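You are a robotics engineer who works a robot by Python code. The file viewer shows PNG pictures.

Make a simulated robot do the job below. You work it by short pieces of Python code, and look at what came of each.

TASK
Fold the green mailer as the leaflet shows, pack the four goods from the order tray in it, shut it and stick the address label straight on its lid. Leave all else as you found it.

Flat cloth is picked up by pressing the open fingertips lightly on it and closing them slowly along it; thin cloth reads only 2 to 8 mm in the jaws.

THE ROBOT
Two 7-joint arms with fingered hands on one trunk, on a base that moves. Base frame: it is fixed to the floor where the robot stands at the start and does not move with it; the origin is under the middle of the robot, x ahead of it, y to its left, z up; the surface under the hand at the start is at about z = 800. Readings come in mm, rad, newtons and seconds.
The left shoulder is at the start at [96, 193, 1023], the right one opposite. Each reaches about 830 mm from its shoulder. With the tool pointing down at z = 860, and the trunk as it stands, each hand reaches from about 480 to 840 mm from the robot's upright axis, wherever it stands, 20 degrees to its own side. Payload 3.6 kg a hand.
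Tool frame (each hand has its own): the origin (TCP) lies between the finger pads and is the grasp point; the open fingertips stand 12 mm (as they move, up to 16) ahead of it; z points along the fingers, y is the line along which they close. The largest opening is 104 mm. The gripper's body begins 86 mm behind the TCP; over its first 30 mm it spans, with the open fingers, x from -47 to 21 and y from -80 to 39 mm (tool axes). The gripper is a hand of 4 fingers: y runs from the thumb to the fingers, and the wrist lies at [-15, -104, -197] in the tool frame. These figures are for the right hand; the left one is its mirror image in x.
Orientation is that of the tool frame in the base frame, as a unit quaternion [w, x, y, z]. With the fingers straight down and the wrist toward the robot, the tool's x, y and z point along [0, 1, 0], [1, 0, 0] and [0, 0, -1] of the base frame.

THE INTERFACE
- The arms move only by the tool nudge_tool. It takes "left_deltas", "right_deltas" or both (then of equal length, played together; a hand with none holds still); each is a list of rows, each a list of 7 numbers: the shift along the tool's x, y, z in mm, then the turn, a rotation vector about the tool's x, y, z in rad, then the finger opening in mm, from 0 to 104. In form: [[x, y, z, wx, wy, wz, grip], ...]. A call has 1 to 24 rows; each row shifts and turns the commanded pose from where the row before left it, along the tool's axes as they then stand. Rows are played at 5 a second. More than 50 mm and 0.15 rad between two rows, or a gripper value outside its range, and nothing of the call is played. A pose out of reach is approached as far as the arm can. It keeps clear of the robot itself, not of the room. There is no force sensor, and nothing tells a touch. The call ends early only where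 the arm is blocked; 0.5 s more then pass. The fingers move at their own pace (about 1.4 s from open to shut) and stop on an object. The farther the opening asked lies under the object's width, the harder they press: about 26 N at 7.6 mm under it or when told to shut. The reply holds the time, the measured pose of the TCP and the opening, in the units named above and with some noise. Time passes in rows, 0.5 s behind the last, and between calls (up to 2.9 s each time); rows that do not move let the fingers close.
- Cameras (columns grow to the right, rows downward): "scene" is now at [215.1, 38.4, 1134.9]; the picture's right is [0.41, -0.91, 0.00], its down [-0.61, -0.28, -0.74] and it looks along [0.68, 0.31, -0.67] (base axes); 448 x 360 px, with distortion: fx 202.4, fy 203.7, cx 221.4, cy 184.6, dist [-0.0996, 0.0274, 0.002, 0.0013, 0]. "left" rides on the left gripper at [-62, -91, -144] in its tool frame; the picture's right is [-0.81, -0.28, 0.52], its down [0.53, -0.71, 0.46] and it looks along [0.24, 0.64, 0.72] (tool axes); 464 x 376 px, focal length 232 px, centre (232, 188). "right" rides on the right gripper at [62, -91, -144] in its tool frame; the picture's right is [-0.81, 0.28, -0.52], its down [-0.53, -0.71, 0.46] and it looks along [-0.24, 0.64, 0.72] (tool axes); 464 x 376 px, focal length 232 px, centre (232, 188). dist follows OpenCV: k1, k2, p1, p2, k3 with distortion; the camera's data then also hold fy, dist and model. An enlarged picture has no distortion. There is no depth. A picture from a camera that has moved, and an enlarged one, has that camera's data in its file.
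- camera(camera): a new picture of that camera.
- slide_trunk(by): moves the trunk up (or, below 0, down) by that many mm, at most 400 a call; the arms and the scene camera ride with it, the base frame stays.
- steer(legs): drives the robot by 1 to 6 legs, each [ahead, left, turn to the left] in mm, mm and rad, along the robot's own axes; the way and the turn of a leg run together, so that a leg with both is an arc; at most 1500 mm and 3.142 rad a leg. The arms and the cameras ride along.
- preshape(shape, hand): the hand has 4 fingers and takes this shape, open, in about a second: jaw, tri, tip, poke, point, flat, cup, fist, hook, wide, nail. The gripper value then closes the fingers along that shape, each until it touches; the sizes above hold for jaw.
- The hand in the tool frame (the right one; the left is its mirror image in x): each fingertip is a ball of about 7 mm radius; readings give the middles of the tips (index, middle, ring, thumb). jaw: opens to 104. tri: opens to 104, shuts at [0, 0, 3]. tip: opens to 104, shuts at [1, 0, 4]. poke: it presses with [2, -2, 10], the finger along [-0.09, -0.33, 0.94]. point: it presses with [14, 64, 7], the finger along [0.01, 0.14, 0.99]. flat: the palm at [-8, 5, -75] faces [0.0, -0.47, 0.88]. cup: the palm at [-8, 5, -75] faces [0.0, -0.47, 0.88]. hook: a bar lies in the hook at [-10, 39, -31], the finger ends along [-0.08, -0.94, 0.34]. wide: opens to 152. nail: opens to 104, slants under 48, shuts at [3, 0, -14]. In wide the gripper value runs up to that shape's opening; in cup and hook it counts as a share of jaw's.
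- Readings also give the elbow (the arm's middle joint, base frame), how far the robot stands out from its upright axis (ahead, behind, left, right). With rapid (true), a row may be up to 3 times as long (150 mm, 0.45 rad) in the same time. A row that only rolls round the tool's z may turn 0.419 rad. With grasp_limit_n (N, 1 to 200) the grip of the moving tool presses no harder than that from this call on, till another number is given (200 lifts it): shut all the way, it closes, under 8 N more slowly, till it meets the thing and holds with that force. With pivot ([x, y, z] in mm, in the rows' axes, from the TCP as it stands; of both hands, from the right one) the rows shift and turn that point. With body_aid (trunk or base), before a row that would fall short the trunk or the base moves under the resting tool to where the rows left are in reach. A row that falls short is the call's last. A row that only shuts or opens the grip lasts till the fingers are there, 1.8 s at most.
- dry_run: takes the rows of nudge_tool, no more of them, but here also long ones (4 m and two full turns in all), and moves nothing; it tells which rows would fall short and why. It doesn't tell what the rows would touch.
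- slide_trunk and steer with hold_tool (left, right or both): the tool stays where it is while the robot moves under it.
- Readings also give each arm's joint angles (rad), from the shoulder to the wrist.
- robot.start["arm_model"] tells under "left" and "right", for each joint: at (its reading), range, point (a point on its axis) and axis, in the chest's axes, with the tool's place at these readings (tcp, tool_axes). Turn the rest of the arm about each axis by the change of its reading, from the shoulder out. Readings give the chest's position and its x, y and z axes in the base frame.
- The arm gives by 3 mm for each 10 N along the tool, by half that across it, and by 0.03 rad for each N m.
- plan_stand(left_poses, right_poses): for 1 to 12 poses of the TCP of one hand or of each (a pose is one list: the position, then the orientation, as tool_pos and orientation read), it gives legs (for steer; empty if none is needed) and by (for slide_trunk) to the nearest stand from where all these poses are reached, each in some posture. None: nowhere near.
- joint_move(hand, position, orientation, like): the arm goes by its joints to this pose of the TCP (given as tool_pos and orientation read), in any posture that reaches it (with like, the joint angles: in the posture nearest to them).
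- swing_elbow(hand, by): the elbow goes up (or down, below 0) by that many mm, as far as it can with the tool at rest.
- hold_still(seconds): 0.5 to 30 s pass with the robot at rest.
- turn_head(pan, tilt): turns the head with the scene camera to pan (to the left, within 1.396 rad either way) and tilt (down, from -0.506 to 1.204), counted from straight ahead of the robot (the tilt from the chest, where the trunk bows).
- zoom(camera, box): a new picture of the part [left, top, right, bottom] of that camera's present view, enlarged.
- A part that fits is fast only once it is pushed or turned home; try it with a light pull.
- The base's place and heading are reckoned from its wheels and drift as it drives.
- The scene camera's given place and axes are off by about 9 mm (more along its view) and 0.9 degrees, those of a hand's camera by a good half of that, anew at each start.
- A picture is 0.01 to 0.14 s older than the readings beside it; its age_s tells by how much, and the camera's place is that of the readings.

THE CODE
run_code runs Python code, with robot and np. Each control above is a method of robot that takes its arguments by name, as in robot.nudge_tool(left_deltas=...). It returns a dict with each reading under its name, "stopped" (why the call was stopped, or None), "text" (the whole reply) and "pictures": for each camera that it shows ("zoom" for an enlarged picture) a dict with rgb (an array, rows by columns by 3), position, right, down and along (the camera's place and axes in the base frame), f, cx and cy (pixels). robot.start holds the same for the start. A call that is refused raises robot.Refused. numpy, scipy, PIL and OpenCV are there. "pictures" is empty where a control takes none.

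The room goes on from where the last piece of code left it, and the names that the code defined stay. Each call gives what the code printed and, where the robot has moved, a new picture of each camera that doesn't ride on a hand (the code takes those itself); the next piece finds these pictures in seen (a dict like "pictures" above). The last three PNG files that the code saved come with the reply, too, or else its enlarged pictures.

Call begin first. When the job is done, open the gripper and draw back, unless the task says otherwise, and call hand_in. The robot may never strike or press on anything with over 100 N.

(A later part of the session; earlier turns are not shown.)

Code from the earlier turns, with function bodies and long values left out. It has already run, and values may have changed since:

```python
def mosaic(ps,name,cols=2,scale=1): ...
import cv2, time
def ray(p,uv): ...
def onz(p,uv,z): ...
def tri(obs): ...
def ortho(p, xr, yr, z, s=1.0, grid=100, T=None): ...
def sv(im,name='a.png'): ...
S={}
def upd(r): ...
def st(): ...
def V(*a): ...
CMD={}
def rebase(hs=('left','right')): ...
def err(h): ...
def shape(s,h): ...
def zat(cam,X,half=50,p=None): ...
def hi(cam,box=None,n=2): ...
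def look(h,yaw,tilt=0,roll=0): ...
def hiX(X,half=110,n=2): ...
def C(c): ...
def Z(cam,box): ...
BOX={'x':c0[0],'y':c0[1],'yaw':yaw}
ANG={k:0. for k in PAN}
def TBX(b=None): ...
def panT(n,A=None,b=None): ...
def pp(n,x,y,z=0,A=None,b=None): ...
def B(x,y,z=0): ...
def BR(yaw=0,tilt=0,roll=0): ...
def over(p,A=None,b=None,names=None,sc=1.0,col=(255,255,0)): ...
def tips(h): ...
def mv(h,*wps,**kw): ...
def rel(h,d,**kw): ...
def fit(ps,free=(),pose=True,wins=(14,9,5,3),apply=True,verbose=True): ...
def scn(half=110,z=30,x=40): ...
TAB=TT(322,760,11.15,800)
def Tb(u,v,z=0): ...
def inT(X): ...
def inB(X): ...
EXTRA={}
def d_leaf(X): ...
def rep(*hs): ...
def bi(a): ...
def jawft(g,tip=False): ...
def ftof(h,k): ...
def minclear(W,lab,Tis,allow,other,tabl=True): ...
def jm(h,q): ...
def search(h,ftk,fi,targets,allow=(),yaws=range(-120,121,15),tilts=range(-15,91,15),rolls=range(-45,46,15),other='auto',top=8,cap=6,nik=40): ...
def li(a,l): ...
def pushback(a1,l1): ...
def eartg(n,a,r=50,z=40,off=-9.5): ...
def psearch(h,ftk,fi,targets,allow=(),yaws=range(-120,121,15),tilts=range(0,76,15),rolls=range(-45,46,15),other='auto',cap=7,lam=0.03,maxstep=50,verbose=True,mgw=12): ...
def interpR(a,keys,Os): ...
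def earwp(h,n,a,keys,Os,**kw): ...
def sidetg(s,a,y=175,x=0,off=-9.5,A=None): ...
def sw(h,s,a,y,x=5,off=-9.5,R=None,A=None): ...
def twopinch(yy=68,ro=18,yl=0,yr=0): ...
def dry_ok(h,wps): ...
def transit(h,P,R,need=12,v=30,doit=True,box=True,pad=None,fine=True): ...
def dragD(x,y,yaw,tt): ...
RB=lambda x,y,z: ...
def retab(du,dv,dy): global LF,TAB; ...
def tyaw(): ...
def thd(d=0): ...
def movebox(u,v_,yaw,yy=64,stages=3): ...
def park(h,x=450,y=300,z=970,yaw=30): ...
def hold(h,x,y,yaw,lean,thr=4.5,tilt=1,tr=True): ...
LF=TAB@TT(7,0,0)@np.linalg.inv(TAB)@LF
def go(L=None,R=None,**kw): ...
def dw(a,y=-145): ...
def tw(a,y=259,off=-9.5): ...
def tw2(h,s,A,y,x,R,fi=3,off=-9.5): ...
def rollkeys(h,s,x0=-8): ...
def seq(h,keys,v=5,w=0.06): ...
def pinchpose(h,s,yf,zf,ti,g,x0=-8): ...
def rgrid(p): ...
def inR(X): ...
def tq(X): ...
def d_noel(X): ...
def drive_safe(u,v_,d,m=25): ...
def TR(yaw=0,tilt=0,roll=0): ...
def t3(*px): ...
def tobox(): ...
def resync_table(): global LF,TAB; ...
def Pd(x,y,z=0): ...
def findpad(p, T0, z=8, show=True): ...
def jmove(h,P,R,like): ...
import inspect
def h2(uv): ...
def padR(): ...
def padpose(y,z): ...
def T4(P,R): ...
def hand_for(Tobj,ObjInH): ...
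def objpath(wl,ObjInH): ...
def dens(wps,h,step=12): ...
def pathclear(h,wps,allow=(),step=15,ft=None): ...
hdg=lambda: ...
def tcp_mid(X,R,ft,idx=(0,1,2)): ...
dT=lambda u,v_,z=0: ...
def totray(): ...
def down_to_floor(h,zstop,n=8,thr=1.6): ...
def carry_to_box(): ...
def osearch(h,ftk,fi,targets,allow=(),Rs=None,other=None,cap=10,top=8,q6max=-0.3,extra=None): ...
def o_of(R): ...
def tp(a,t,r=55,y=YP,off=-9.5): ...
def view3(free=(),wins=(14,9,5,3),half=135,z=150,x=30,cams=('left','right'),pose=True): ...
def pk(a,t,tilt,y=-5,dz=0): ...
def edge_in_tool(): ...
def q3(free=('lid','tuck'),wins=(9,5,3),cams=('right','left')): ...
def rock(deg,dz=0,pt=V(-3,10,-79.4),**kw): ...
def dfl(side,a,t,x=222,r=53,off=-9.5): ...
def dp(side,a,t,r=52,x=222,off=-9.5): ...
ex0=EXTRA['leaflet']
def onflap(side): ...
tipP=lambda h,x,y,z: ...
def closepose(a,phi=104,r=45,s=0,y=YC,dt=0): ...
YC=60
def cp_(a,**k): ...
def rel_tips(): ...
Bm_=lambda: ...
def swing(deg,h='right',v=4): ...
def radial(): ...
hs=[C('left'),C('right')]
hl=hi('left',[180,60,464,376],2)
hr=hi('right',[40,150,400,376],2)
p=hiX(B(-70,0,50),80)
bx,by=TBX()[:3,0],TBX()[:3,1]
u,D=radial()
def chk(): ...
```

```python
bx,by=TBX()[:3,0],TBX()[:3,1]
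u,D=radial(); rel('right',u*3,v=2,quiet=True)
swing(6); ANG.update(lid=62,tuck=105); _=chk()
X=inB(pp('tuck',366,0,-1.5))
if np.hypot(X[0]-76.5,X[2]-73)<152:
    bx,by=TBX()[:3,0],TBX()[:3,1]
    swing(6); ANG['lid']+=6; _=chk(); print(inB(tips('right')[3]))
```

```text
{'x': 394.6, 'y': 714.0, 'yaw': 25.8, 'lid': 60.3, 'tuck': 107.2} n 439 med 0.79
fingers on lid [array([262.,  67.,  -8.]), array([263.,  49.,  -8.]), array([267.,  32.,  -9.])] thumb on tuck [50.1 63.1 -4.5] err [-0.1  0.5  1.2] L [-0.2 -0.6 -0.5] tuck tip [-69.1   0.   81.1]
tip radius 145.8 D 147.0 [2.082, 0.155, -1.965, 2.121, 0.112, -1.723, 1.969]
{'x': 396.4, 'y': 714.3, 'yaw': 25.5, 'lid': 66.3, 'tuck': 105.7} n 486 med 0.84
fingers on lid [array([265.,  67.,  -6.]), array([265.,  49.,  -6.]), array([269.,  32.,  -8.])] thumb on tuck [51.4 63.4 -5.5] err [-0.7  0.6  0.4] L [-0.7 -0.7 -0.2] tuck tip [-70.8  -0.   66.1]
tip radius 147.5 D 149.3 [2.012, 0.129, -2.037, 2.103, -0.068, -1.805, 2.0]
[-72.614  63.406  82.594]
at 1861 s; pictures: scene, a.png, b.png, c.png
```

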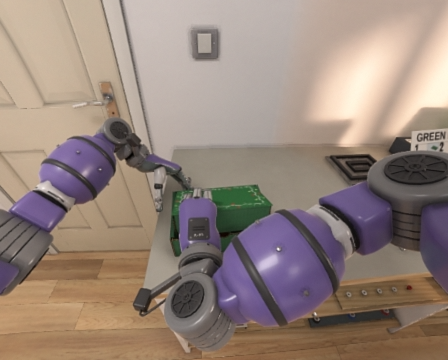

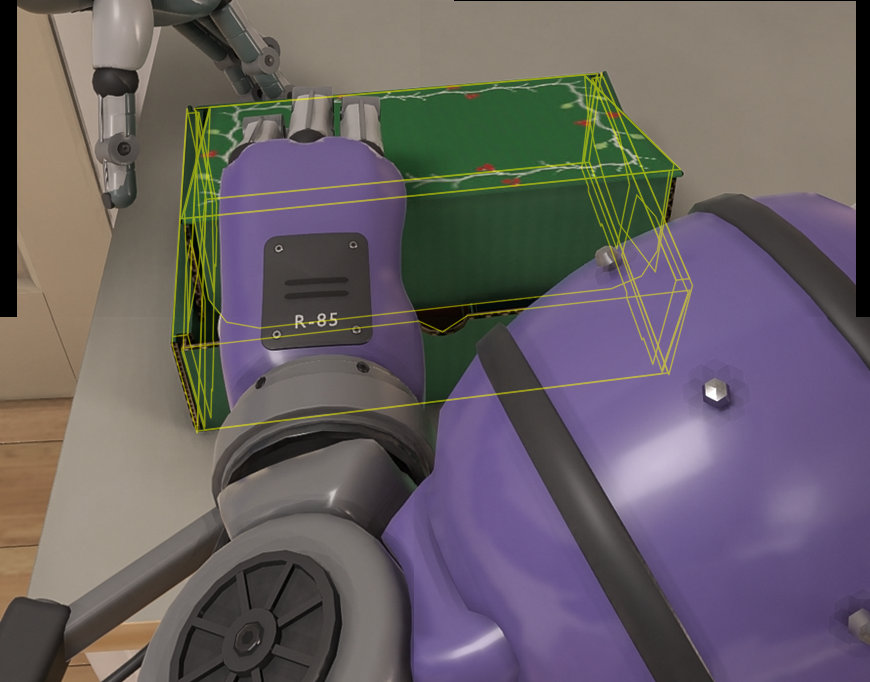

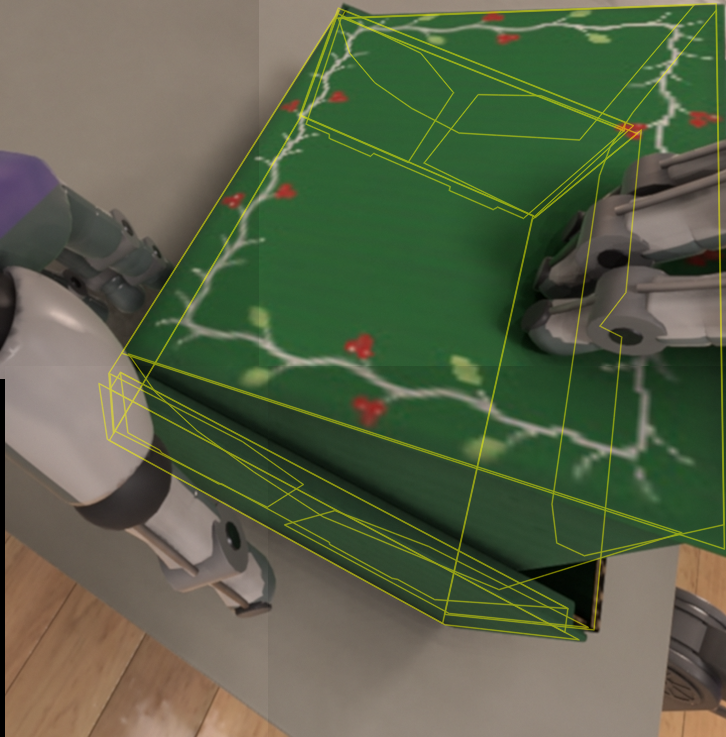

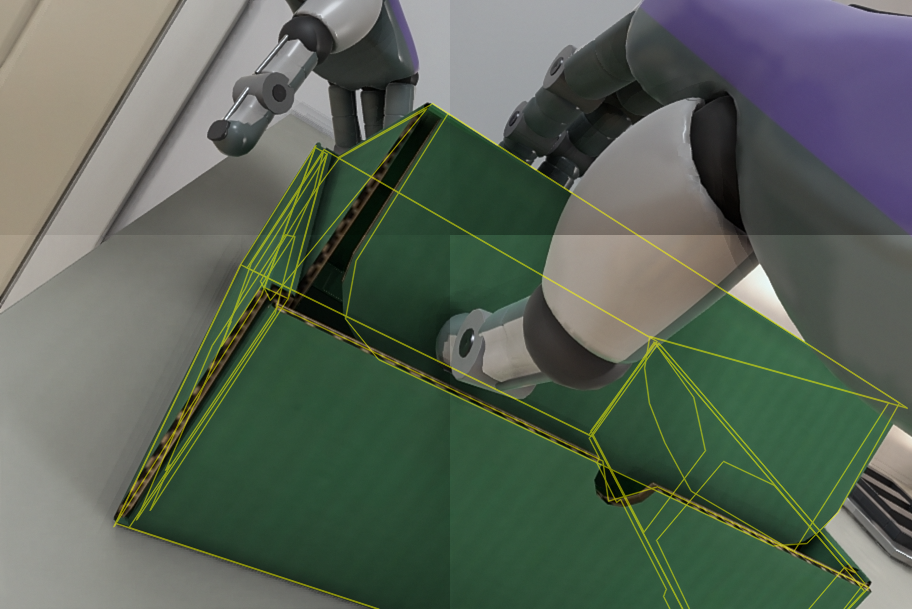

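```python
bx,by=TBX()[:3,0],TBX()[:3,1]
ft=np.array(S['right_fingertips']); refF=ft[:2].mean(0)
Xl=(np.linalg.inv(panT('lid'))@np.r_[CMD['right'][0]+CMD['right'][1]@refF,1])[:3]; print(Xl,o_of(CMD['right'][1]))
def fpose(a,tilt,x=None,y=None,off=None,yaw=None):
    R=BR(o_of(CMD['right'][1])[0] if yaw is None else yaw,tilt); X=pp('lid',Xl[0] if x is None else x,Xl[1] if y is None else y,Xl[2] if off is None else off,{'lid':a}); return X-R@refF,R
t0=o_of(CMD['right'][1])[1]; a0=ANG['lid']
wps=[fpose(a0+1.5,t0-6),fpose(a0+4,t0-16),fpose(a0+8,t0-26),fpose(a0+12,t0-33)]
print([inB(P+R@ft[3]).round() for P,R in wps])
mv('right',*wps,v=3,w=0.03)
ANG.update(lid=a0+11,tuck=96); _=chk()
```

```text
[263.936  57.378  -5.995] (-4, 43, 1)
[array([-78.,  63.,  85.]), array([-85.,  64.,  90.]), array([-92.,  64.,  92.]), array([-96.,  64.,  92.])]
right [309.4 742.8 904. ] err [-1.1  1.1  1.5] [-0.2 -0.  -0.1] w 47.1
{'x': 395.7, 'y': 714.5, 'yaw': 25.0, 'lid': 79.3, 'tuck': 94.1} n 375 med 0.64
fingers on lid [array([264.,  67., -10.]), array([266.,  49.,  -9.]), array([267.,  32., -13.])] thumb on tuck [  9.7  64.1 -25.6] err [-0.5  1.5  1.5] L [-0.5 -0.8 -0.6] tuck tip [-79.2  -0.   33.5]
tip radius 160.6 D 174.1 [2.04, 0.213, -1.686, 2.021, 0.641, -1.58, 1.698]
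at 1874 s; pictures: scene, a.png, b.png, c.png
```

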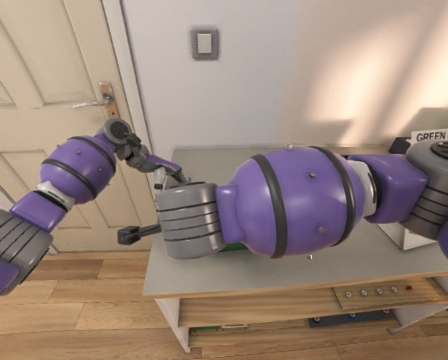

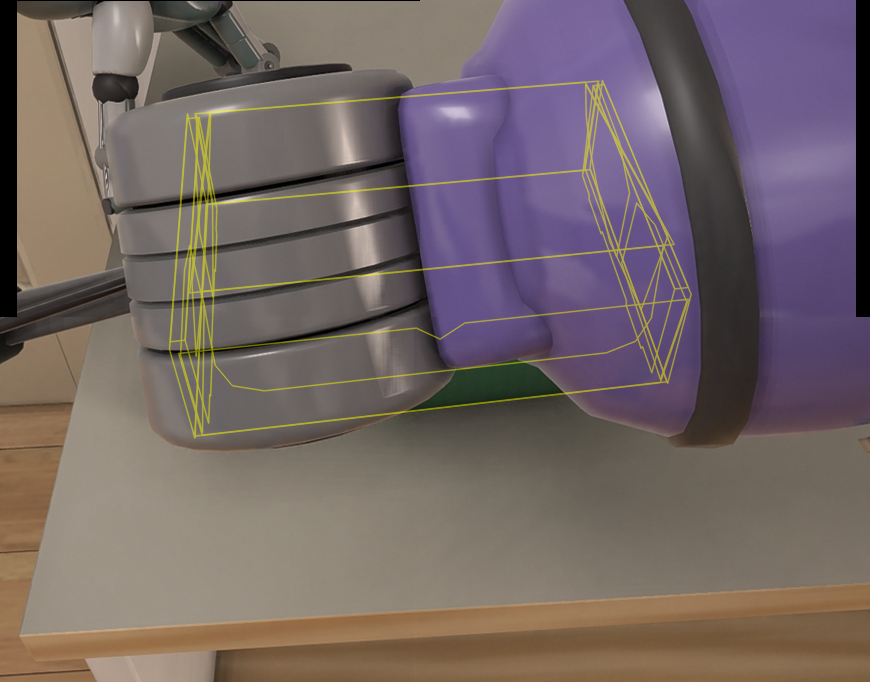

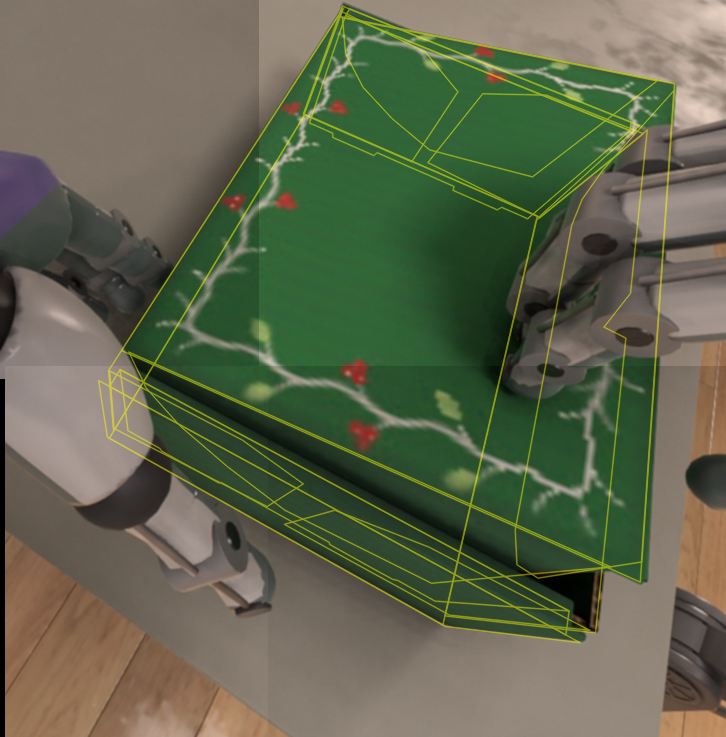

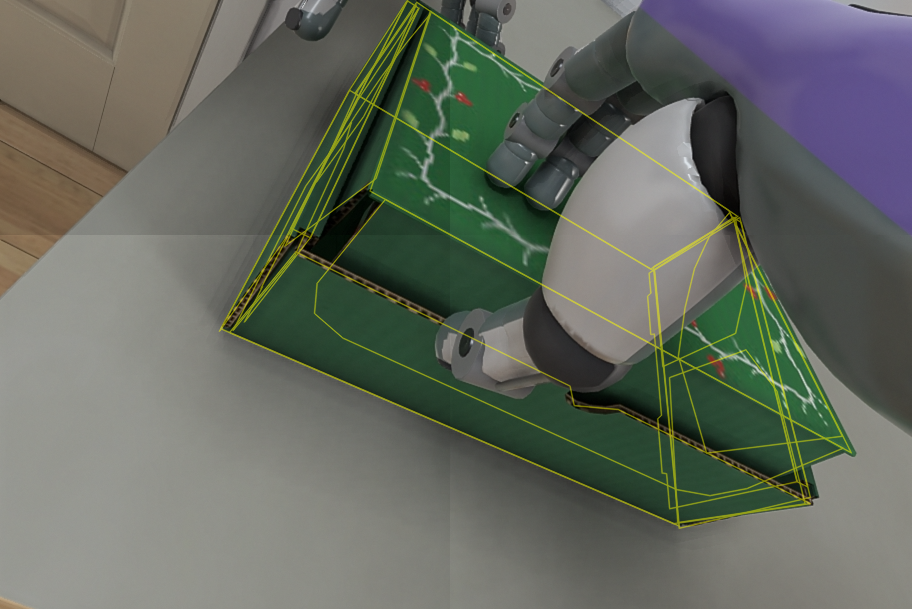

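```python
mv('right',fpose(83,8,off=-9),fpose(87,7,off=-9),v=3,w=0.03)
for i in range(10):
    rel('right',(0,0,-1.5),quiet=True); e=err('right')[0][2]; print(round(e,1),np.round([inB(w)[2] for w in tips('right')[:3]],1))
    if e>4.2: break
ANG.update(lid=90,tuck=90)
hl=hi('left',[180,60,464,376],2); hr=hi('right',[40,150,440,376],2)
sv(hl['rgb'],'b.png'); sv(hr['rgb'],'c.png')
```

```text
right [307.1 742.1 889.9] err [-0.5  1.2 -0.2] [ 0.3 -0.  -0.1] w 47.6
0.4 [87.  88.5 91. ]
-1.3 [83.8 84.8 87.8]
-0.1 [83.5 83.6 87.5]
0.4 [82.5 83.  86.5]
0.2 [80.8 81.3 84.8]
0.3 [79.4 79.9 83.4]
0.9 [78.5 79.  82.5]
2.2 [78.4 79.  82.5]
2.1 [76.9 77.4 80.9]
3.3 [76.8 78.  80.8]
at 1890 s; pictures: scene, b.png, c.png
```

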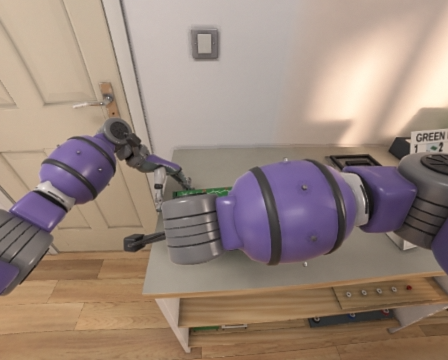

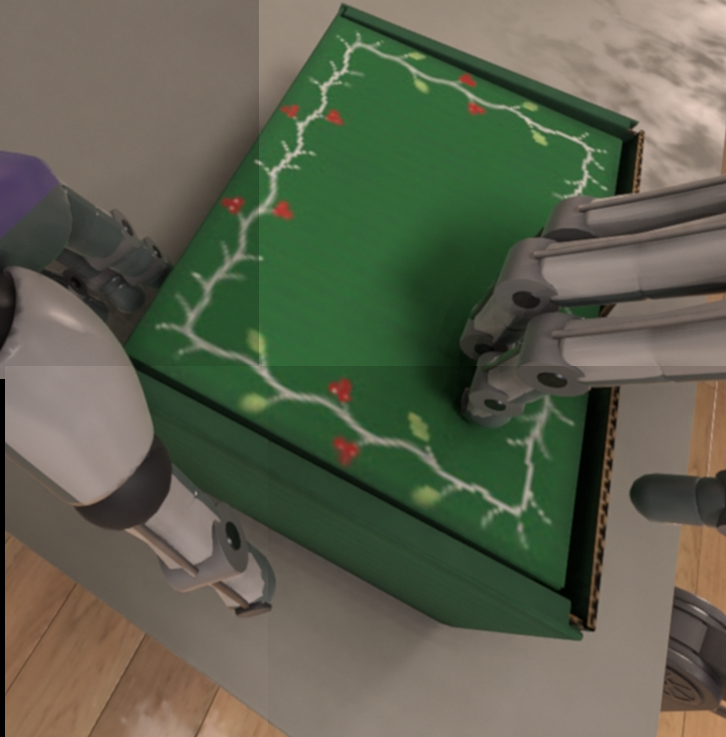

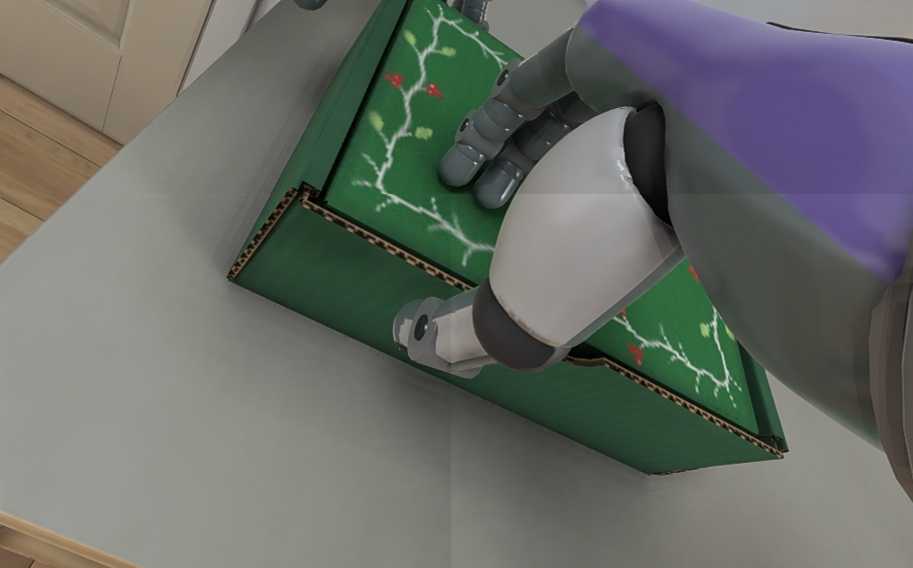

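```python
rel('right',(0,0,12),v=2,quiet=True); a=Z('left',[190,60,464,282])
rel('right',(0,0,25),v=4,quiet=True); upd(robot.hold_still(seconds=2)); b=Z('left',[190,60,464,282])
mosaic([a,b],'b.png',cols=2,scale=1.6); hr=hi('right',[40,150,440,376],2); sv(hr['rgb'],'c.png')
```

```text
at 1901 s; pictures: scene, b.png, c.png
```

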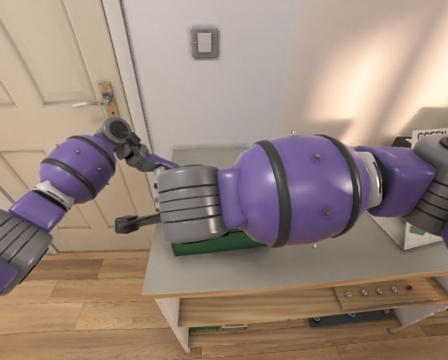

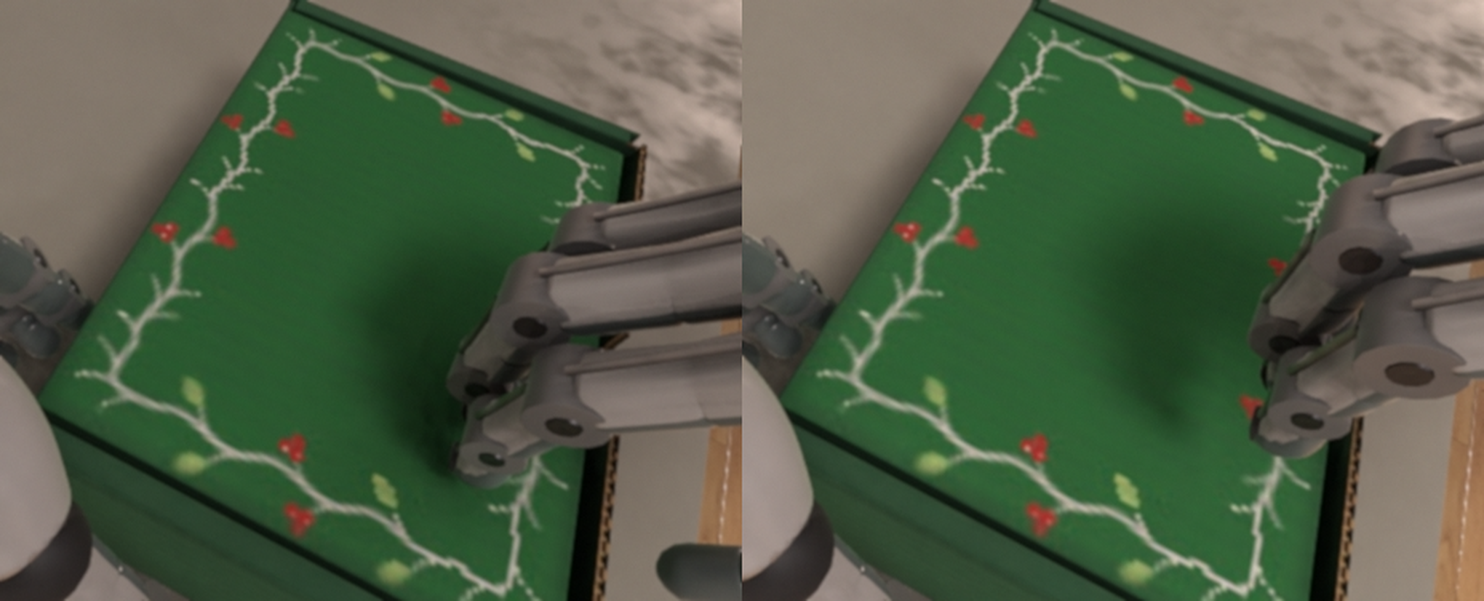

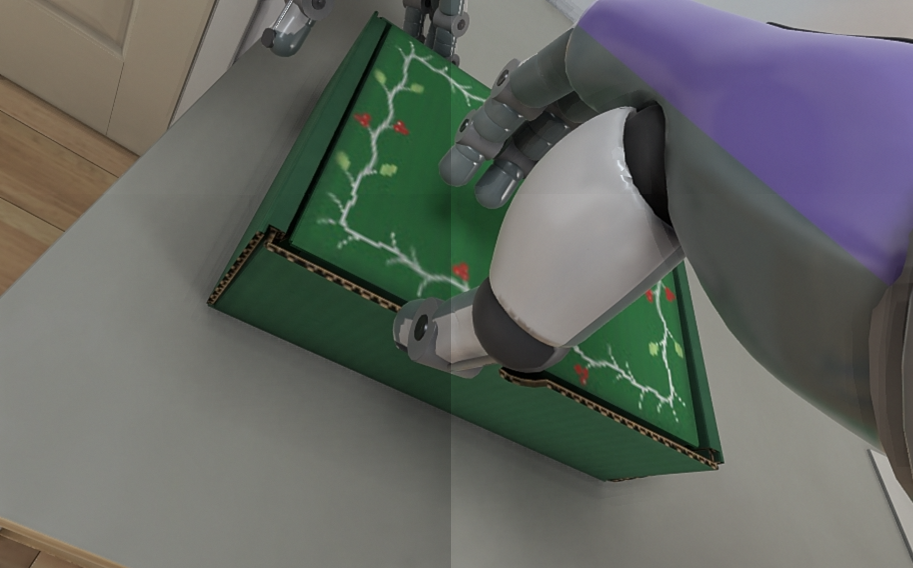

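```python
ANG.update(lid=91.5,tuck=86,dustL=88,dustR=89)
rel('right',(0,0,40),v=12,quiet=True)
rel('left',bx*14+by*10,v=6,quiet=True); rel('left',by*55+bx*8+V(0,0,55),v=12,quiet=True)
transit('left',RB(400,320,1130),look(0,hdg()-25,20),fine=False)
transit('right',RB(420,-260,1160),look(0,hdg()+25,15),fine=False)
p=scn(75,z=50,x=0); fit([p],['lid','front'],wins=(9,6,4,3),apply=True); sv(p['rgb'],'a.png'); sv(over(p),'b.png'); BOXT=np.linalg.inv(TAB)@TBX(); print(BOXT[:2,3],BOX['yaw']-tyaw())
```

```text
{'x': 396.6, 'y': 712.1, 'yaw': 25.2, 'lid': 93.1, 'front': 88.3} n 263 med 0.45
[ 171.664 -177.612] 5.250885538316172
at 1921 s; pictures: scene, a.png, b.png
```

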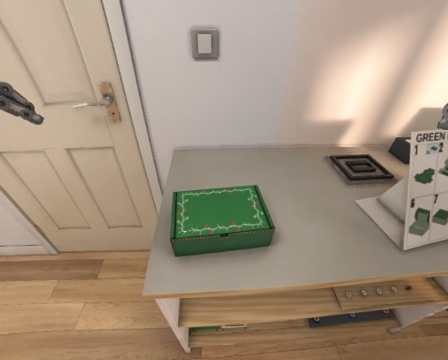

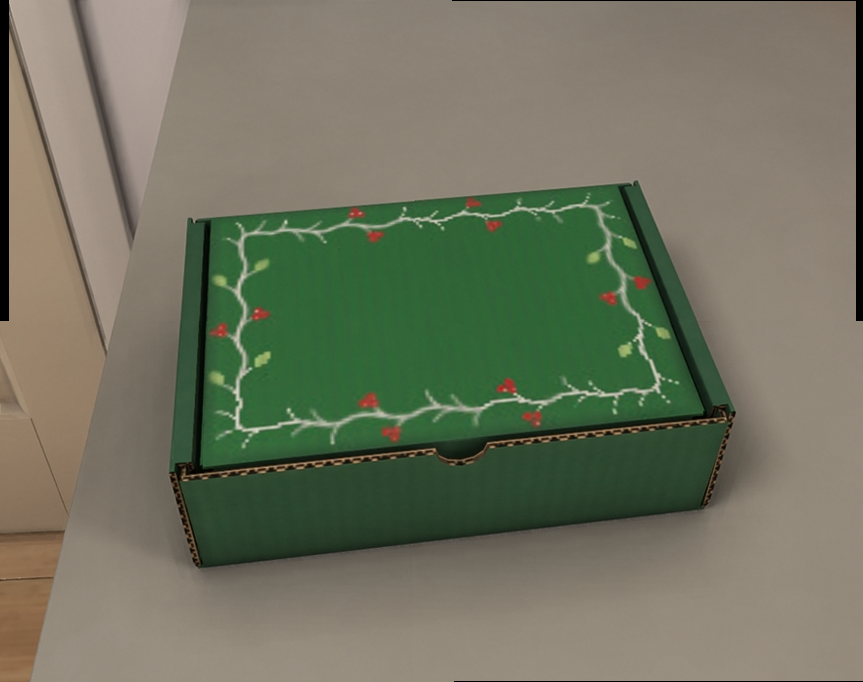

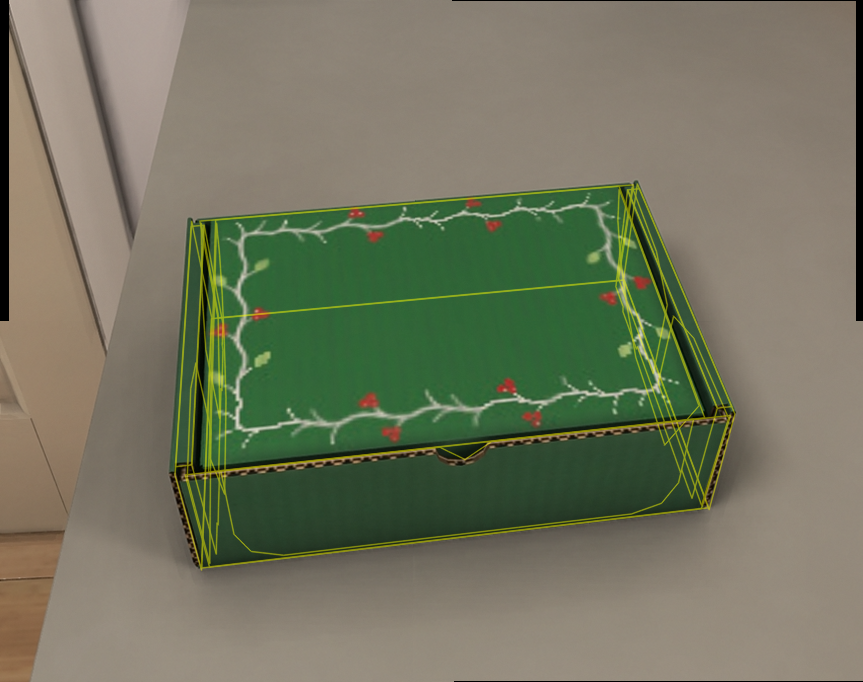

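```python
drive_safe(-520,-400,0); drive_safe(-500,-1180,0)
upd(robot.turn_head(pan=0.25,tilt=0.6))
p=C('scene')
a=zat('scene',Tb(105,-1020,65),22); b=zat('scene',Tb(105,-935,65),22); c=zat('scene',Tb(105,-845,70),22)
mosaic([c,b,a],'a.png',cols=3,scale=1.4)
d=zat('scene',Tb(500,-1050,50),25); sv(cv2.resize(d['rgb'],None,fx=2,fy=2,interpolation=cv2.INTER_CUBIC),'b.png')
```

```text
drive clearance (np.float64(235.83688807405045), 'x-leaflet')
robot [-179.4, 264.8, 0.35] None
drive clearance (np.float64(251.04904807131282), 'x-leaflet')
robot [115.0, -453.3, 0.365] None
at 1941 s; pictures: scene, a.png, b.png
```

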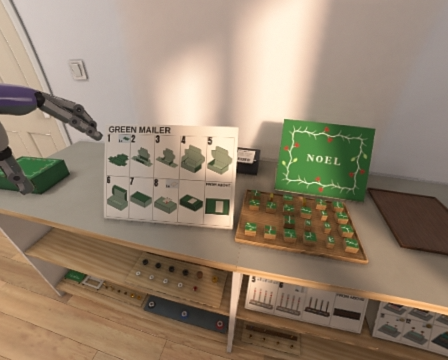

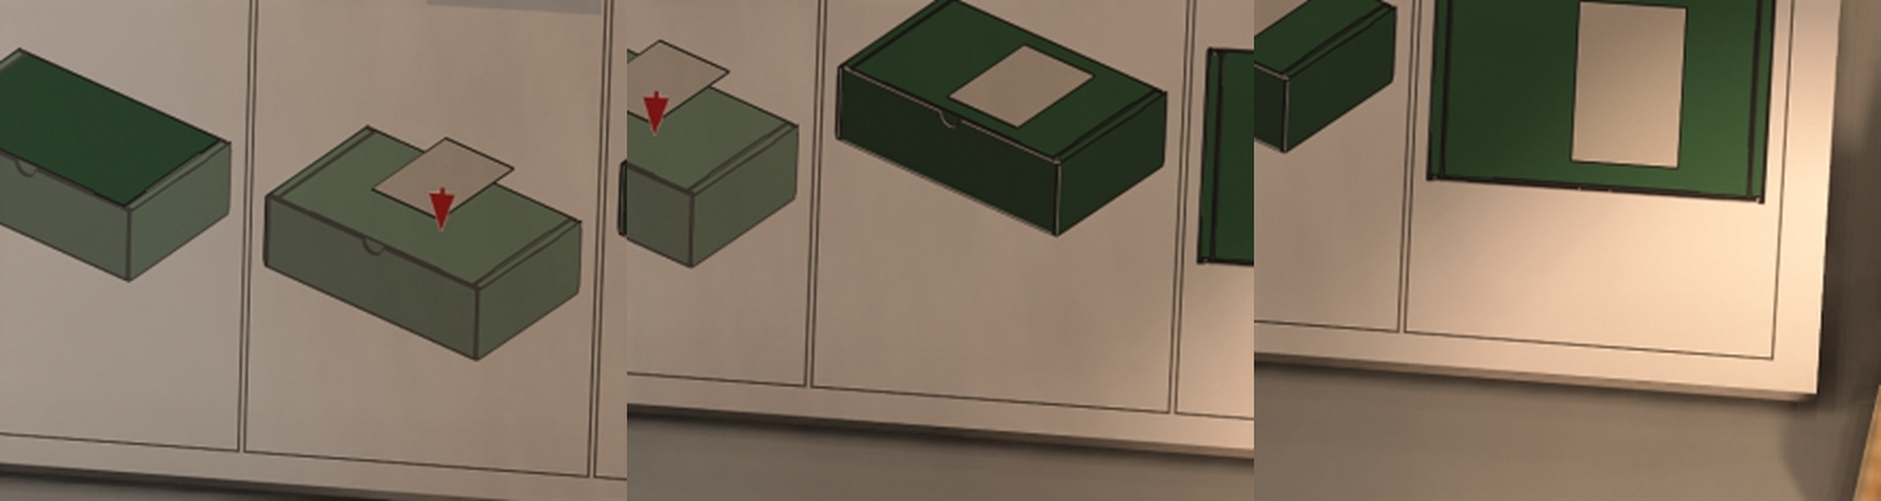

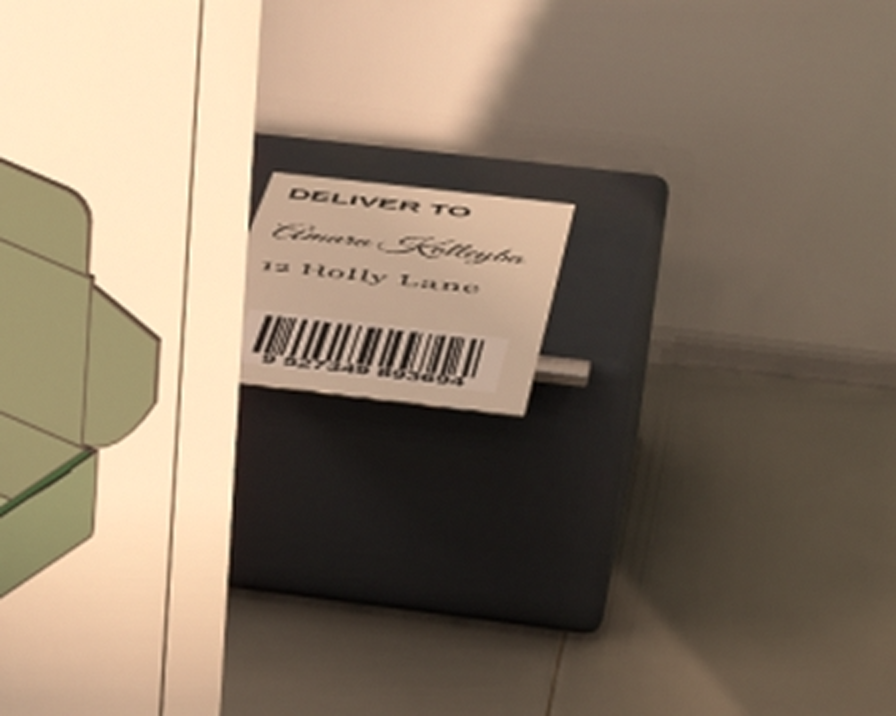

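```python
a=zat('scene',Tb(125,-1020,85),22); sv(cv2.resize(a['rgb'],None,fx=2.4,fy=2.4,interpolation=cv2.INTER_CUBIC),'a.png')
p=hiX(Tb(300,-1130,30),110); sv(ortho(p,(-30,640),(-1500,-900),0,1.4,50,TAB),'b.png')
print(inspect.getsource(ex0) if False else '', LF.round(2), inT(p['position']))
```

```text
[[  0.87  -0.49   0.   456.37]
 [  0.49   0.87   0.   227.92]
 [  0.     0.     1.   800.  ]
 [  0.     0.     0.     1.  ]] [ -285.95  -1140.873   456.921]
at 1946 s; pictures: a.png, b.png
```

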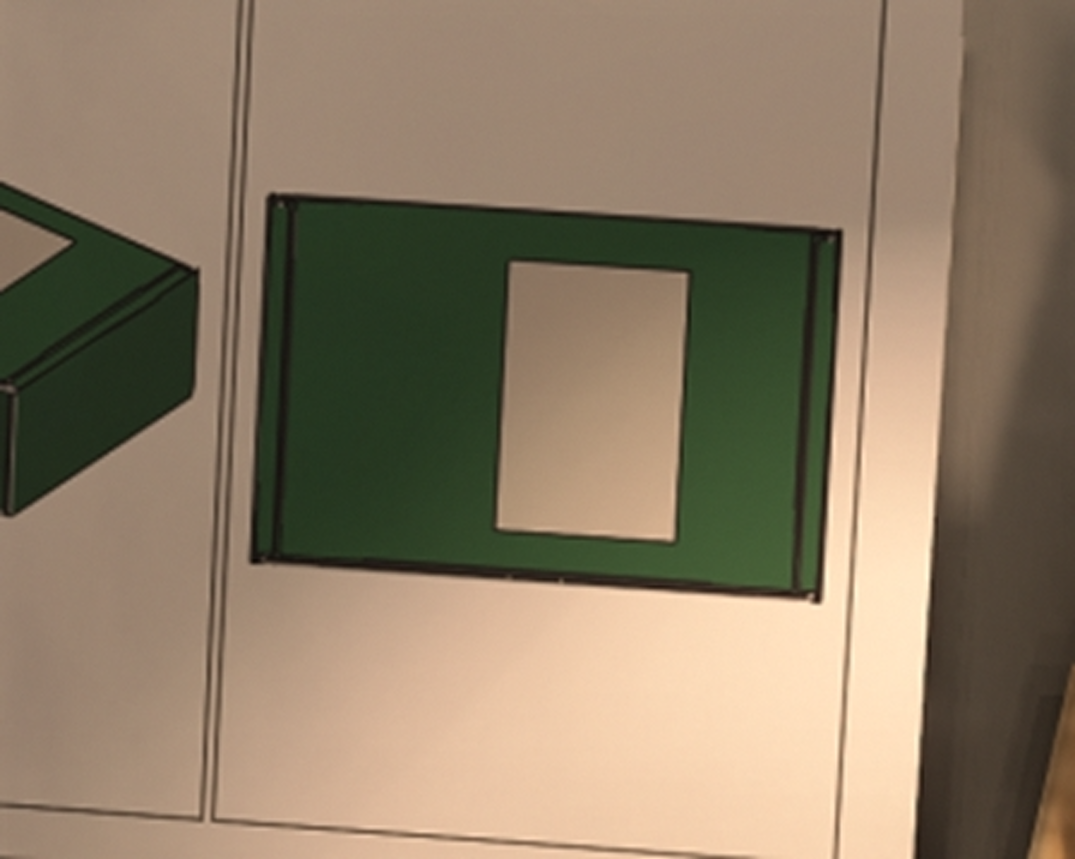

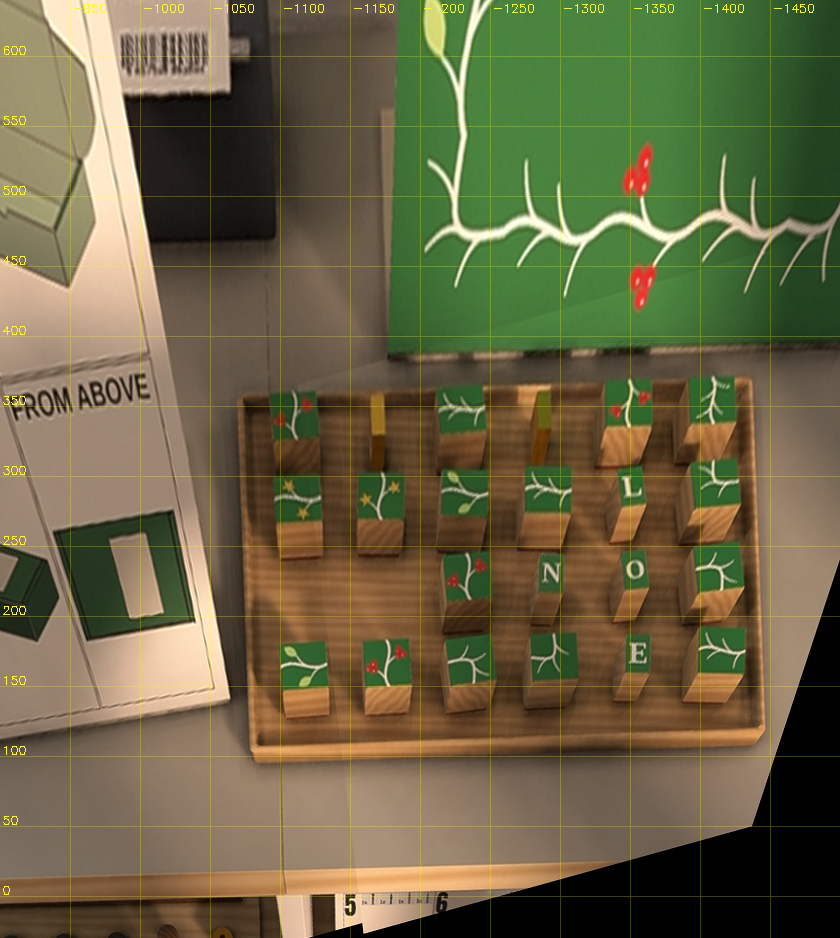

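```python
Hm=cv2.getPerspectiveTransform(np.float32([(270,195),(840,231),(819,601),(253,561)]),np.float32([(77.5,119.5),(77.5,-119.5),(-77.5,-119.5),(-77.5,119.5)]))
LBQ=cv2.perspectiveTransform(np.float32([[(509,260),(690,271),(676,544),(496,530)]]),Hm)[0]; print(LBQ.round(1),LBQ.mean(0))
retab(12,0,0); retab(0,-1150,1.3); retab(0,1150,0)
drive_safe(-320,-1260,0)
upd(robot.turn_head(pan=0.3,tilt=0.65))
p=hiX(Tb(350,-1100,60),100); sv(ortho(p,(-30,640),(-1400,-800),0,1.4,50,TAB),'b.png'); sv(p['rgb'],'a.png'); PSC=p
```

```text
[[ 56.7  17.6]
 [ 56.9 -58.3]
 [-57.8 -58.6]
 [-57.1  17.2]] [ -0.338 -20.507]
drive clearance (np.float64(137.72844101383401), 'x-leaflet')
robot [319.7, -472.9, 0.373] None
at 1954 s; pictures: scene, b.png, a.png
```

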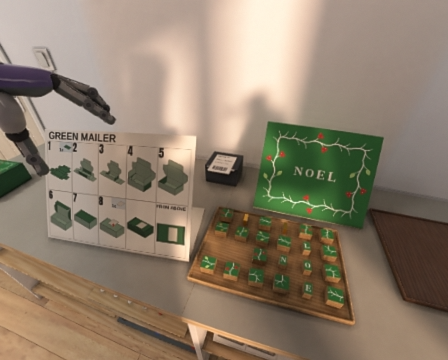

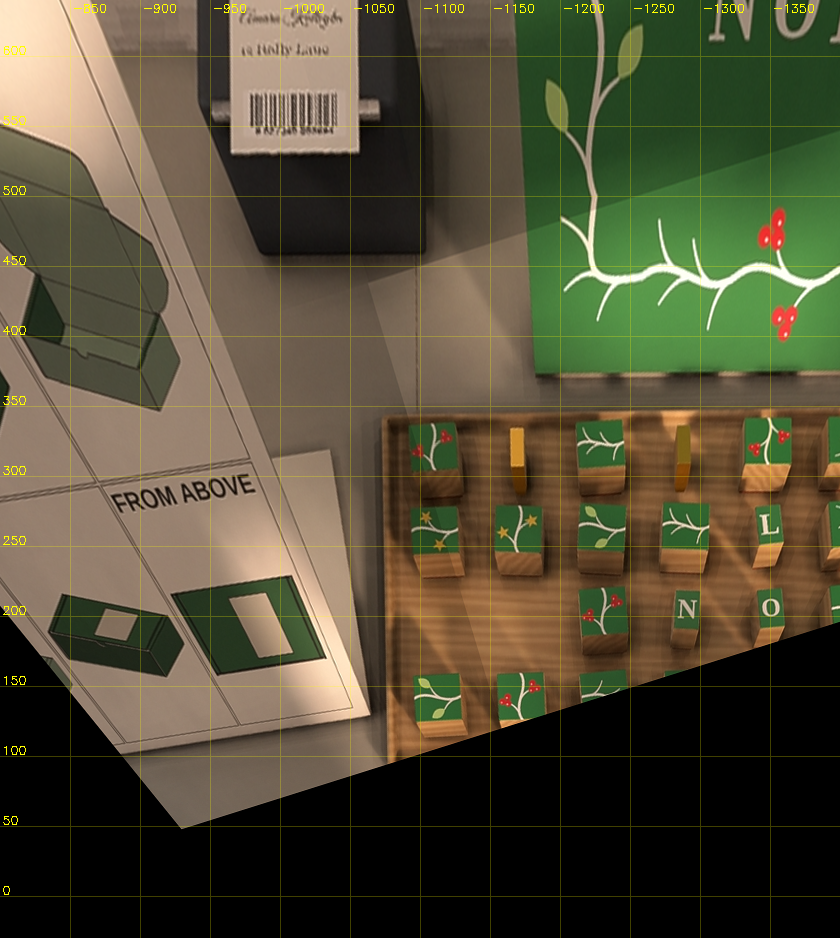

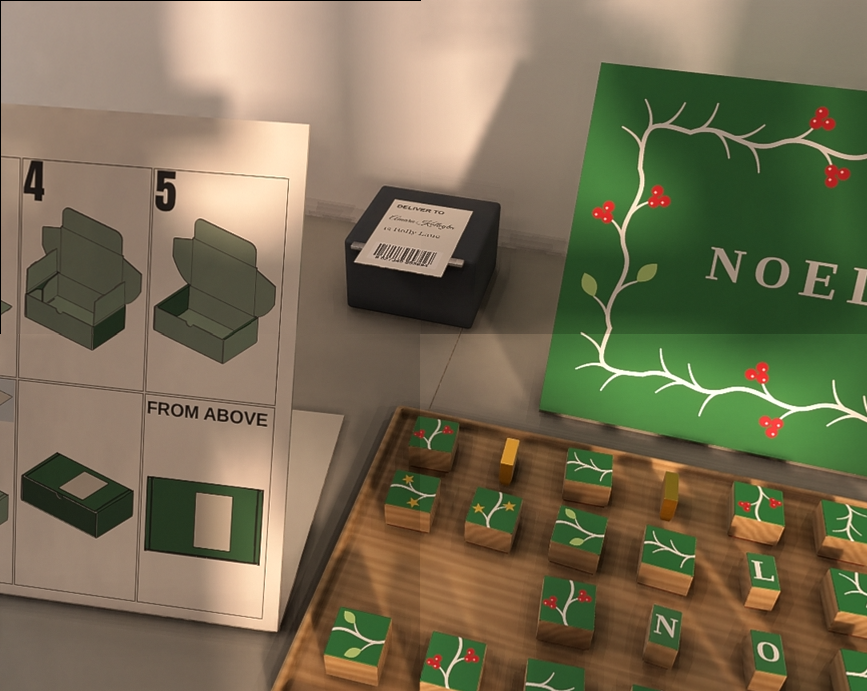

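```python
shape('jaw','right') if False else None
transit('right',Tb(260,-1235,170),TR(40,25),need=25,box=False)
XL=Tb(480,-1045,70)
p1=zat('scene',XL,26); p2=zat('right',XL,75)
sv(cv2.resize(p1['rgb'],None,fx=2.2,fy=2.2,interpolation=cv2.INTER_CUBIC),'a.png'); sv(cv2.resize(p2['rgb'],None,fx=2.2,fy=2.2,interpolation=cv2.INTER_CUBIC),'b.png'); p3=C('right'); sv(cv2.resize(p3['rgb'],None,fx=2,fy=2,interpolation=cv2.INTER_CUBIC),'c.png')
```

```text
right at [ 849.6 -240.2  969.7] [-1.6  1.3 -0.3] [-0.3  0.3  0.1]
at 1968 s; pictures: scene, a.png, b.png, c.png
```

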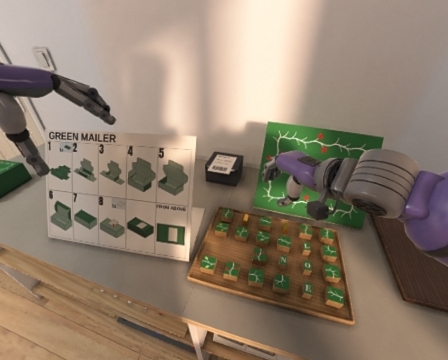

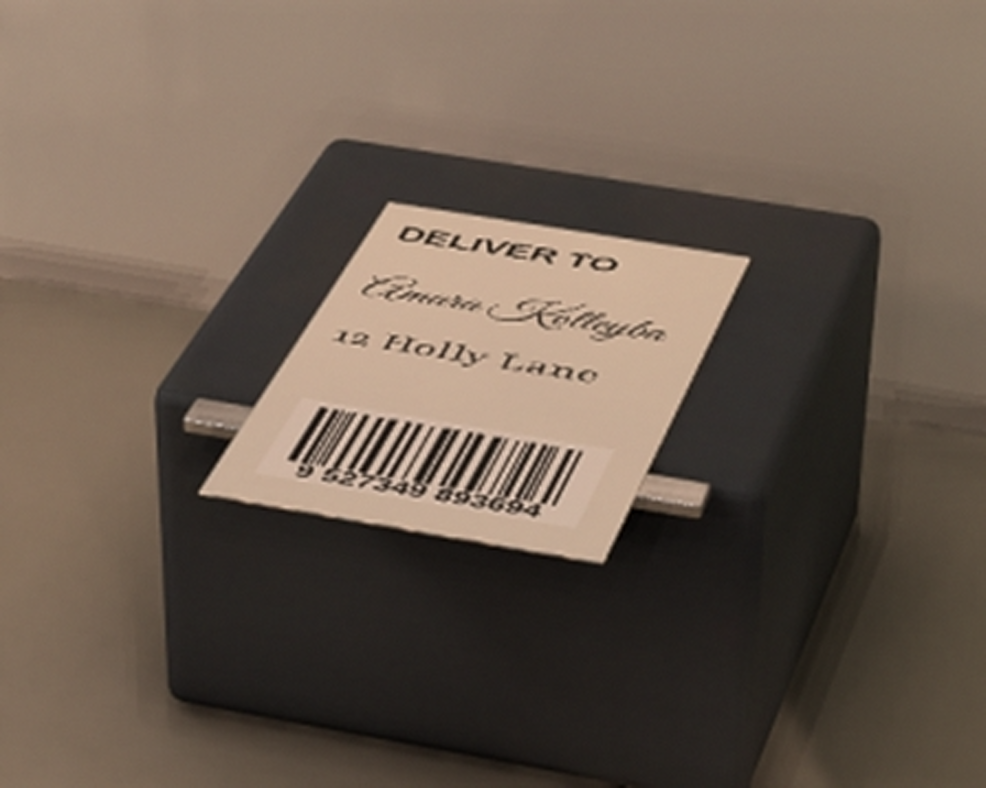

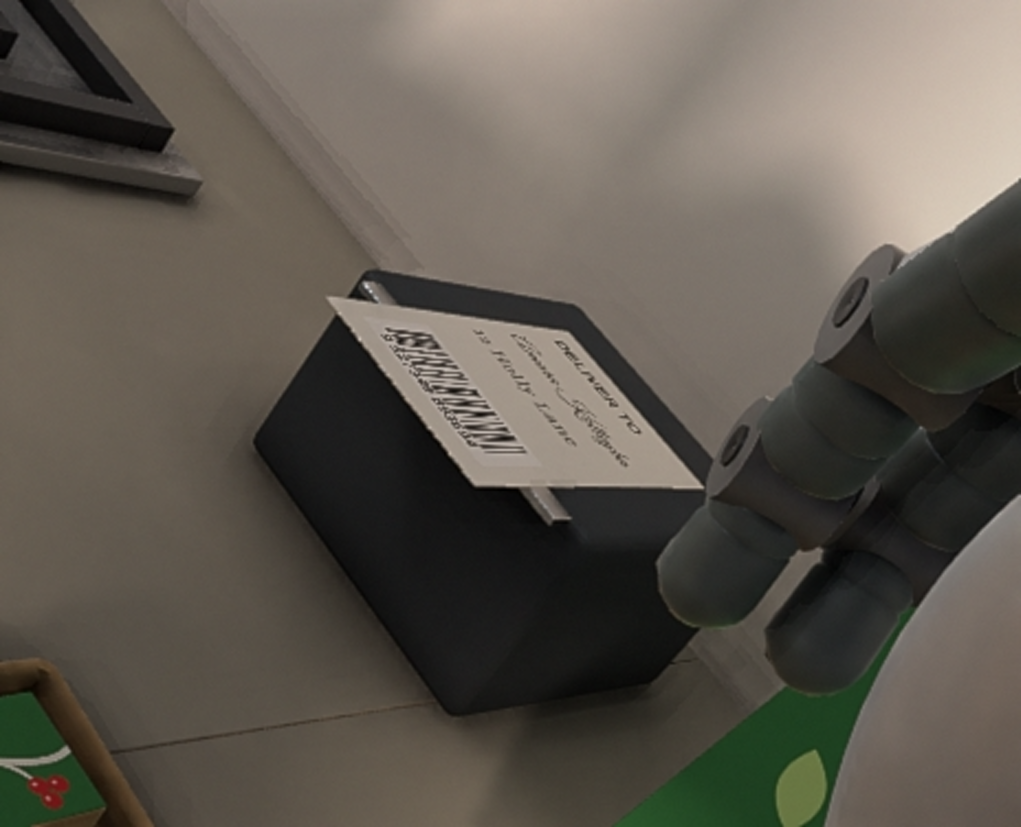

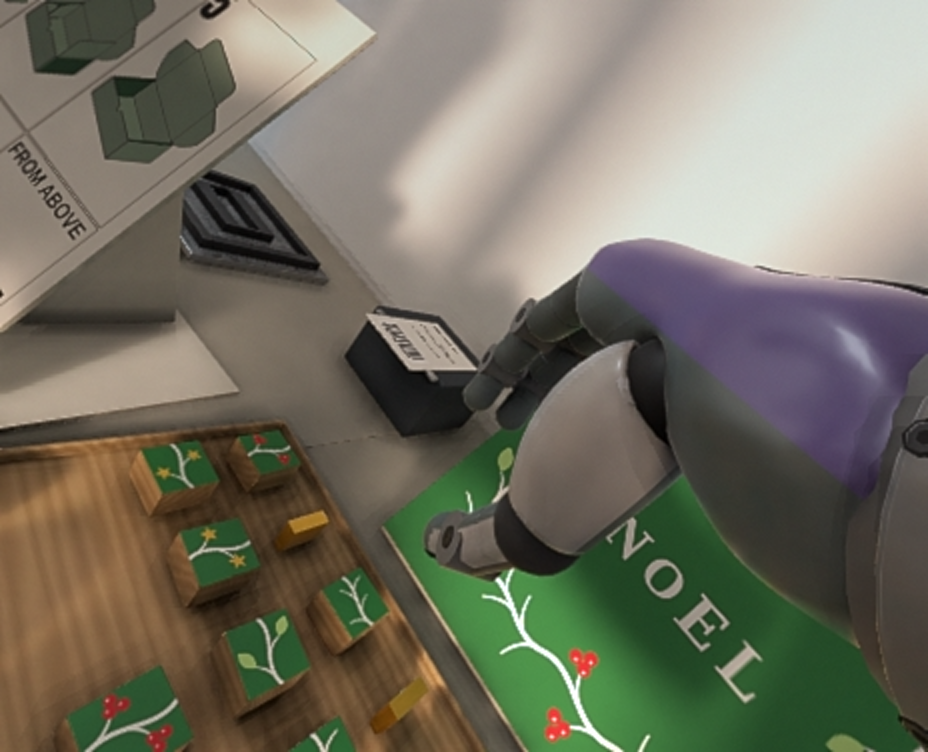

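```python
def hk(uv,k): return ((uv[0]+0.5)/k-0.5,(uv[1]+0.5)/k-0.5)
cs={'NL':((199,494),(327,296)),'NR':((605,564),(474,486)),'FL':((389,202),(568,330)),'FR':((750,259),(703,489)),'barR front top':((704,503),(552,520)),'dispFLbottom':((172,698),(254,443))}
XC={}
for k,(a,b) in cs.items():
    X,e=tri([(p1,hk(a,2.2)),(p2,hk(b,2.2))]); XC[k]=X; print(k,inT(X).round(1),np.round(e,1))
print(np.linalg.norm(XC['NL']-XC['NR']),np.linalg.norm(XC['NL']-XC['FL']),np.linalg.norm(XC['NR']-XC['FR']))
X,e=tri([(PSC,(310,125)),(p3,hk((376,36),2))]); print('leaflet top right',inT(X).round(),e)
print('leaflet foot',inT(onz(PSC,(278,631),800)).round(),inT(onz(PSC,(344,415),800)).round(),'noel foot',inT(onz(PSC,(541,411),800)).round())
r_=ray(PSC,(601,63)); o_=PSC['position']; 
for z in (200,240,280): print('noel top left if z',z,inT(o_+r_*(800+z-o_[2])/r_[2]).round())
for n in ('leaflet','noel','stamps'):
    f_=EXTRA[n]; print(n,[round(float(f_(np.array([x]))[0])) for x in (X,Tb(129,-1064,0),Tb(318,-1036,0),Tb(372,-1183,0),Tb(470,-1185,230),Tb(330,-1110,30))])
```

```text
NL [  423.4 -1008.2    75.6] [0.9 0.9]
NR [  422.5 -1084.7    76.4] [0.5 0.5]
FL [  533.6 -1008.4    77.7] [0.6 0.6]
FR [  536.6 -1083.2    76. ] [0.6 0.6]
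barR front top [  446.8 -1096.2    75.7] [0.2 0.2]
dispFLbottom [ 458.7 -986.6    0.3] [0.8 0.8]
76.46124792687611 110.2776419763951 114.05287048388773
leaflet top right [  276. -1043.   264.] [0.07781354835217669, 0.07781354835193308]
leaflet foot [  130. -1065.     0.] [  319. -1036.     0.] noel foot [  372. -1184.     0.]
noel top left if z 200 [  612. -1174.   200.]
noel top left if z 240 [  497. -1182.   240.]
noel top left if z 280 [  381. -1189.   280.]
leaflet [9, 1, 0, 148, 226, 71]
noel [149, 258, 134, 0, 20, 63]
stamps [232, 16, 44, 17, 226, -5]
at 1968 s; pictures: none, as the robot has not moved
```

```python
transit('right',RB(400,-280,1130),look(0,hdg()+25,20),need=25,box=False,fine=False)
transit('left',RB(330,350,1180),look(0,hdg()-20,30),box=False,fine=False)
drive_safe(-325,-1130,0)
upd(robot.slide_trunk(by=-50)); rebase()
upd(robot.turn_head(pan=0.1,tilt=0.62))
p=hiX(Tb(350,-1100,60),100); sv(ortho(p,(250,640),(-1300,-900),76,2,50,TAB),'b.png'); sv(p['rgb'],'a.png'); PSC=p; st()
```

```text
drive clearance (np.float64(209.10410894235252), 'x-leaflet')
robot [267.7, -356.0, 0.377] None
time 1985.2; stopped None; left_tool_pos [446.1, 92.8, 1130.5]; left_orientation [0.18, 0.675, 0.691, 0.184]; left_width 96.5; right_tool_pos [743.0, -466.1, 1082.0]; right_orientation [0.061, 0.365, 0.915, 0.16]; right_width 48.4; robot x, y, heading [267.6, -355.6, 0.377]; chest position [330.5, -329.4, 1095.2]; trunk travel left (down, up) [-315.0, 221.0];
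at 1988 s; pictures: scene, b.png, a.png
```

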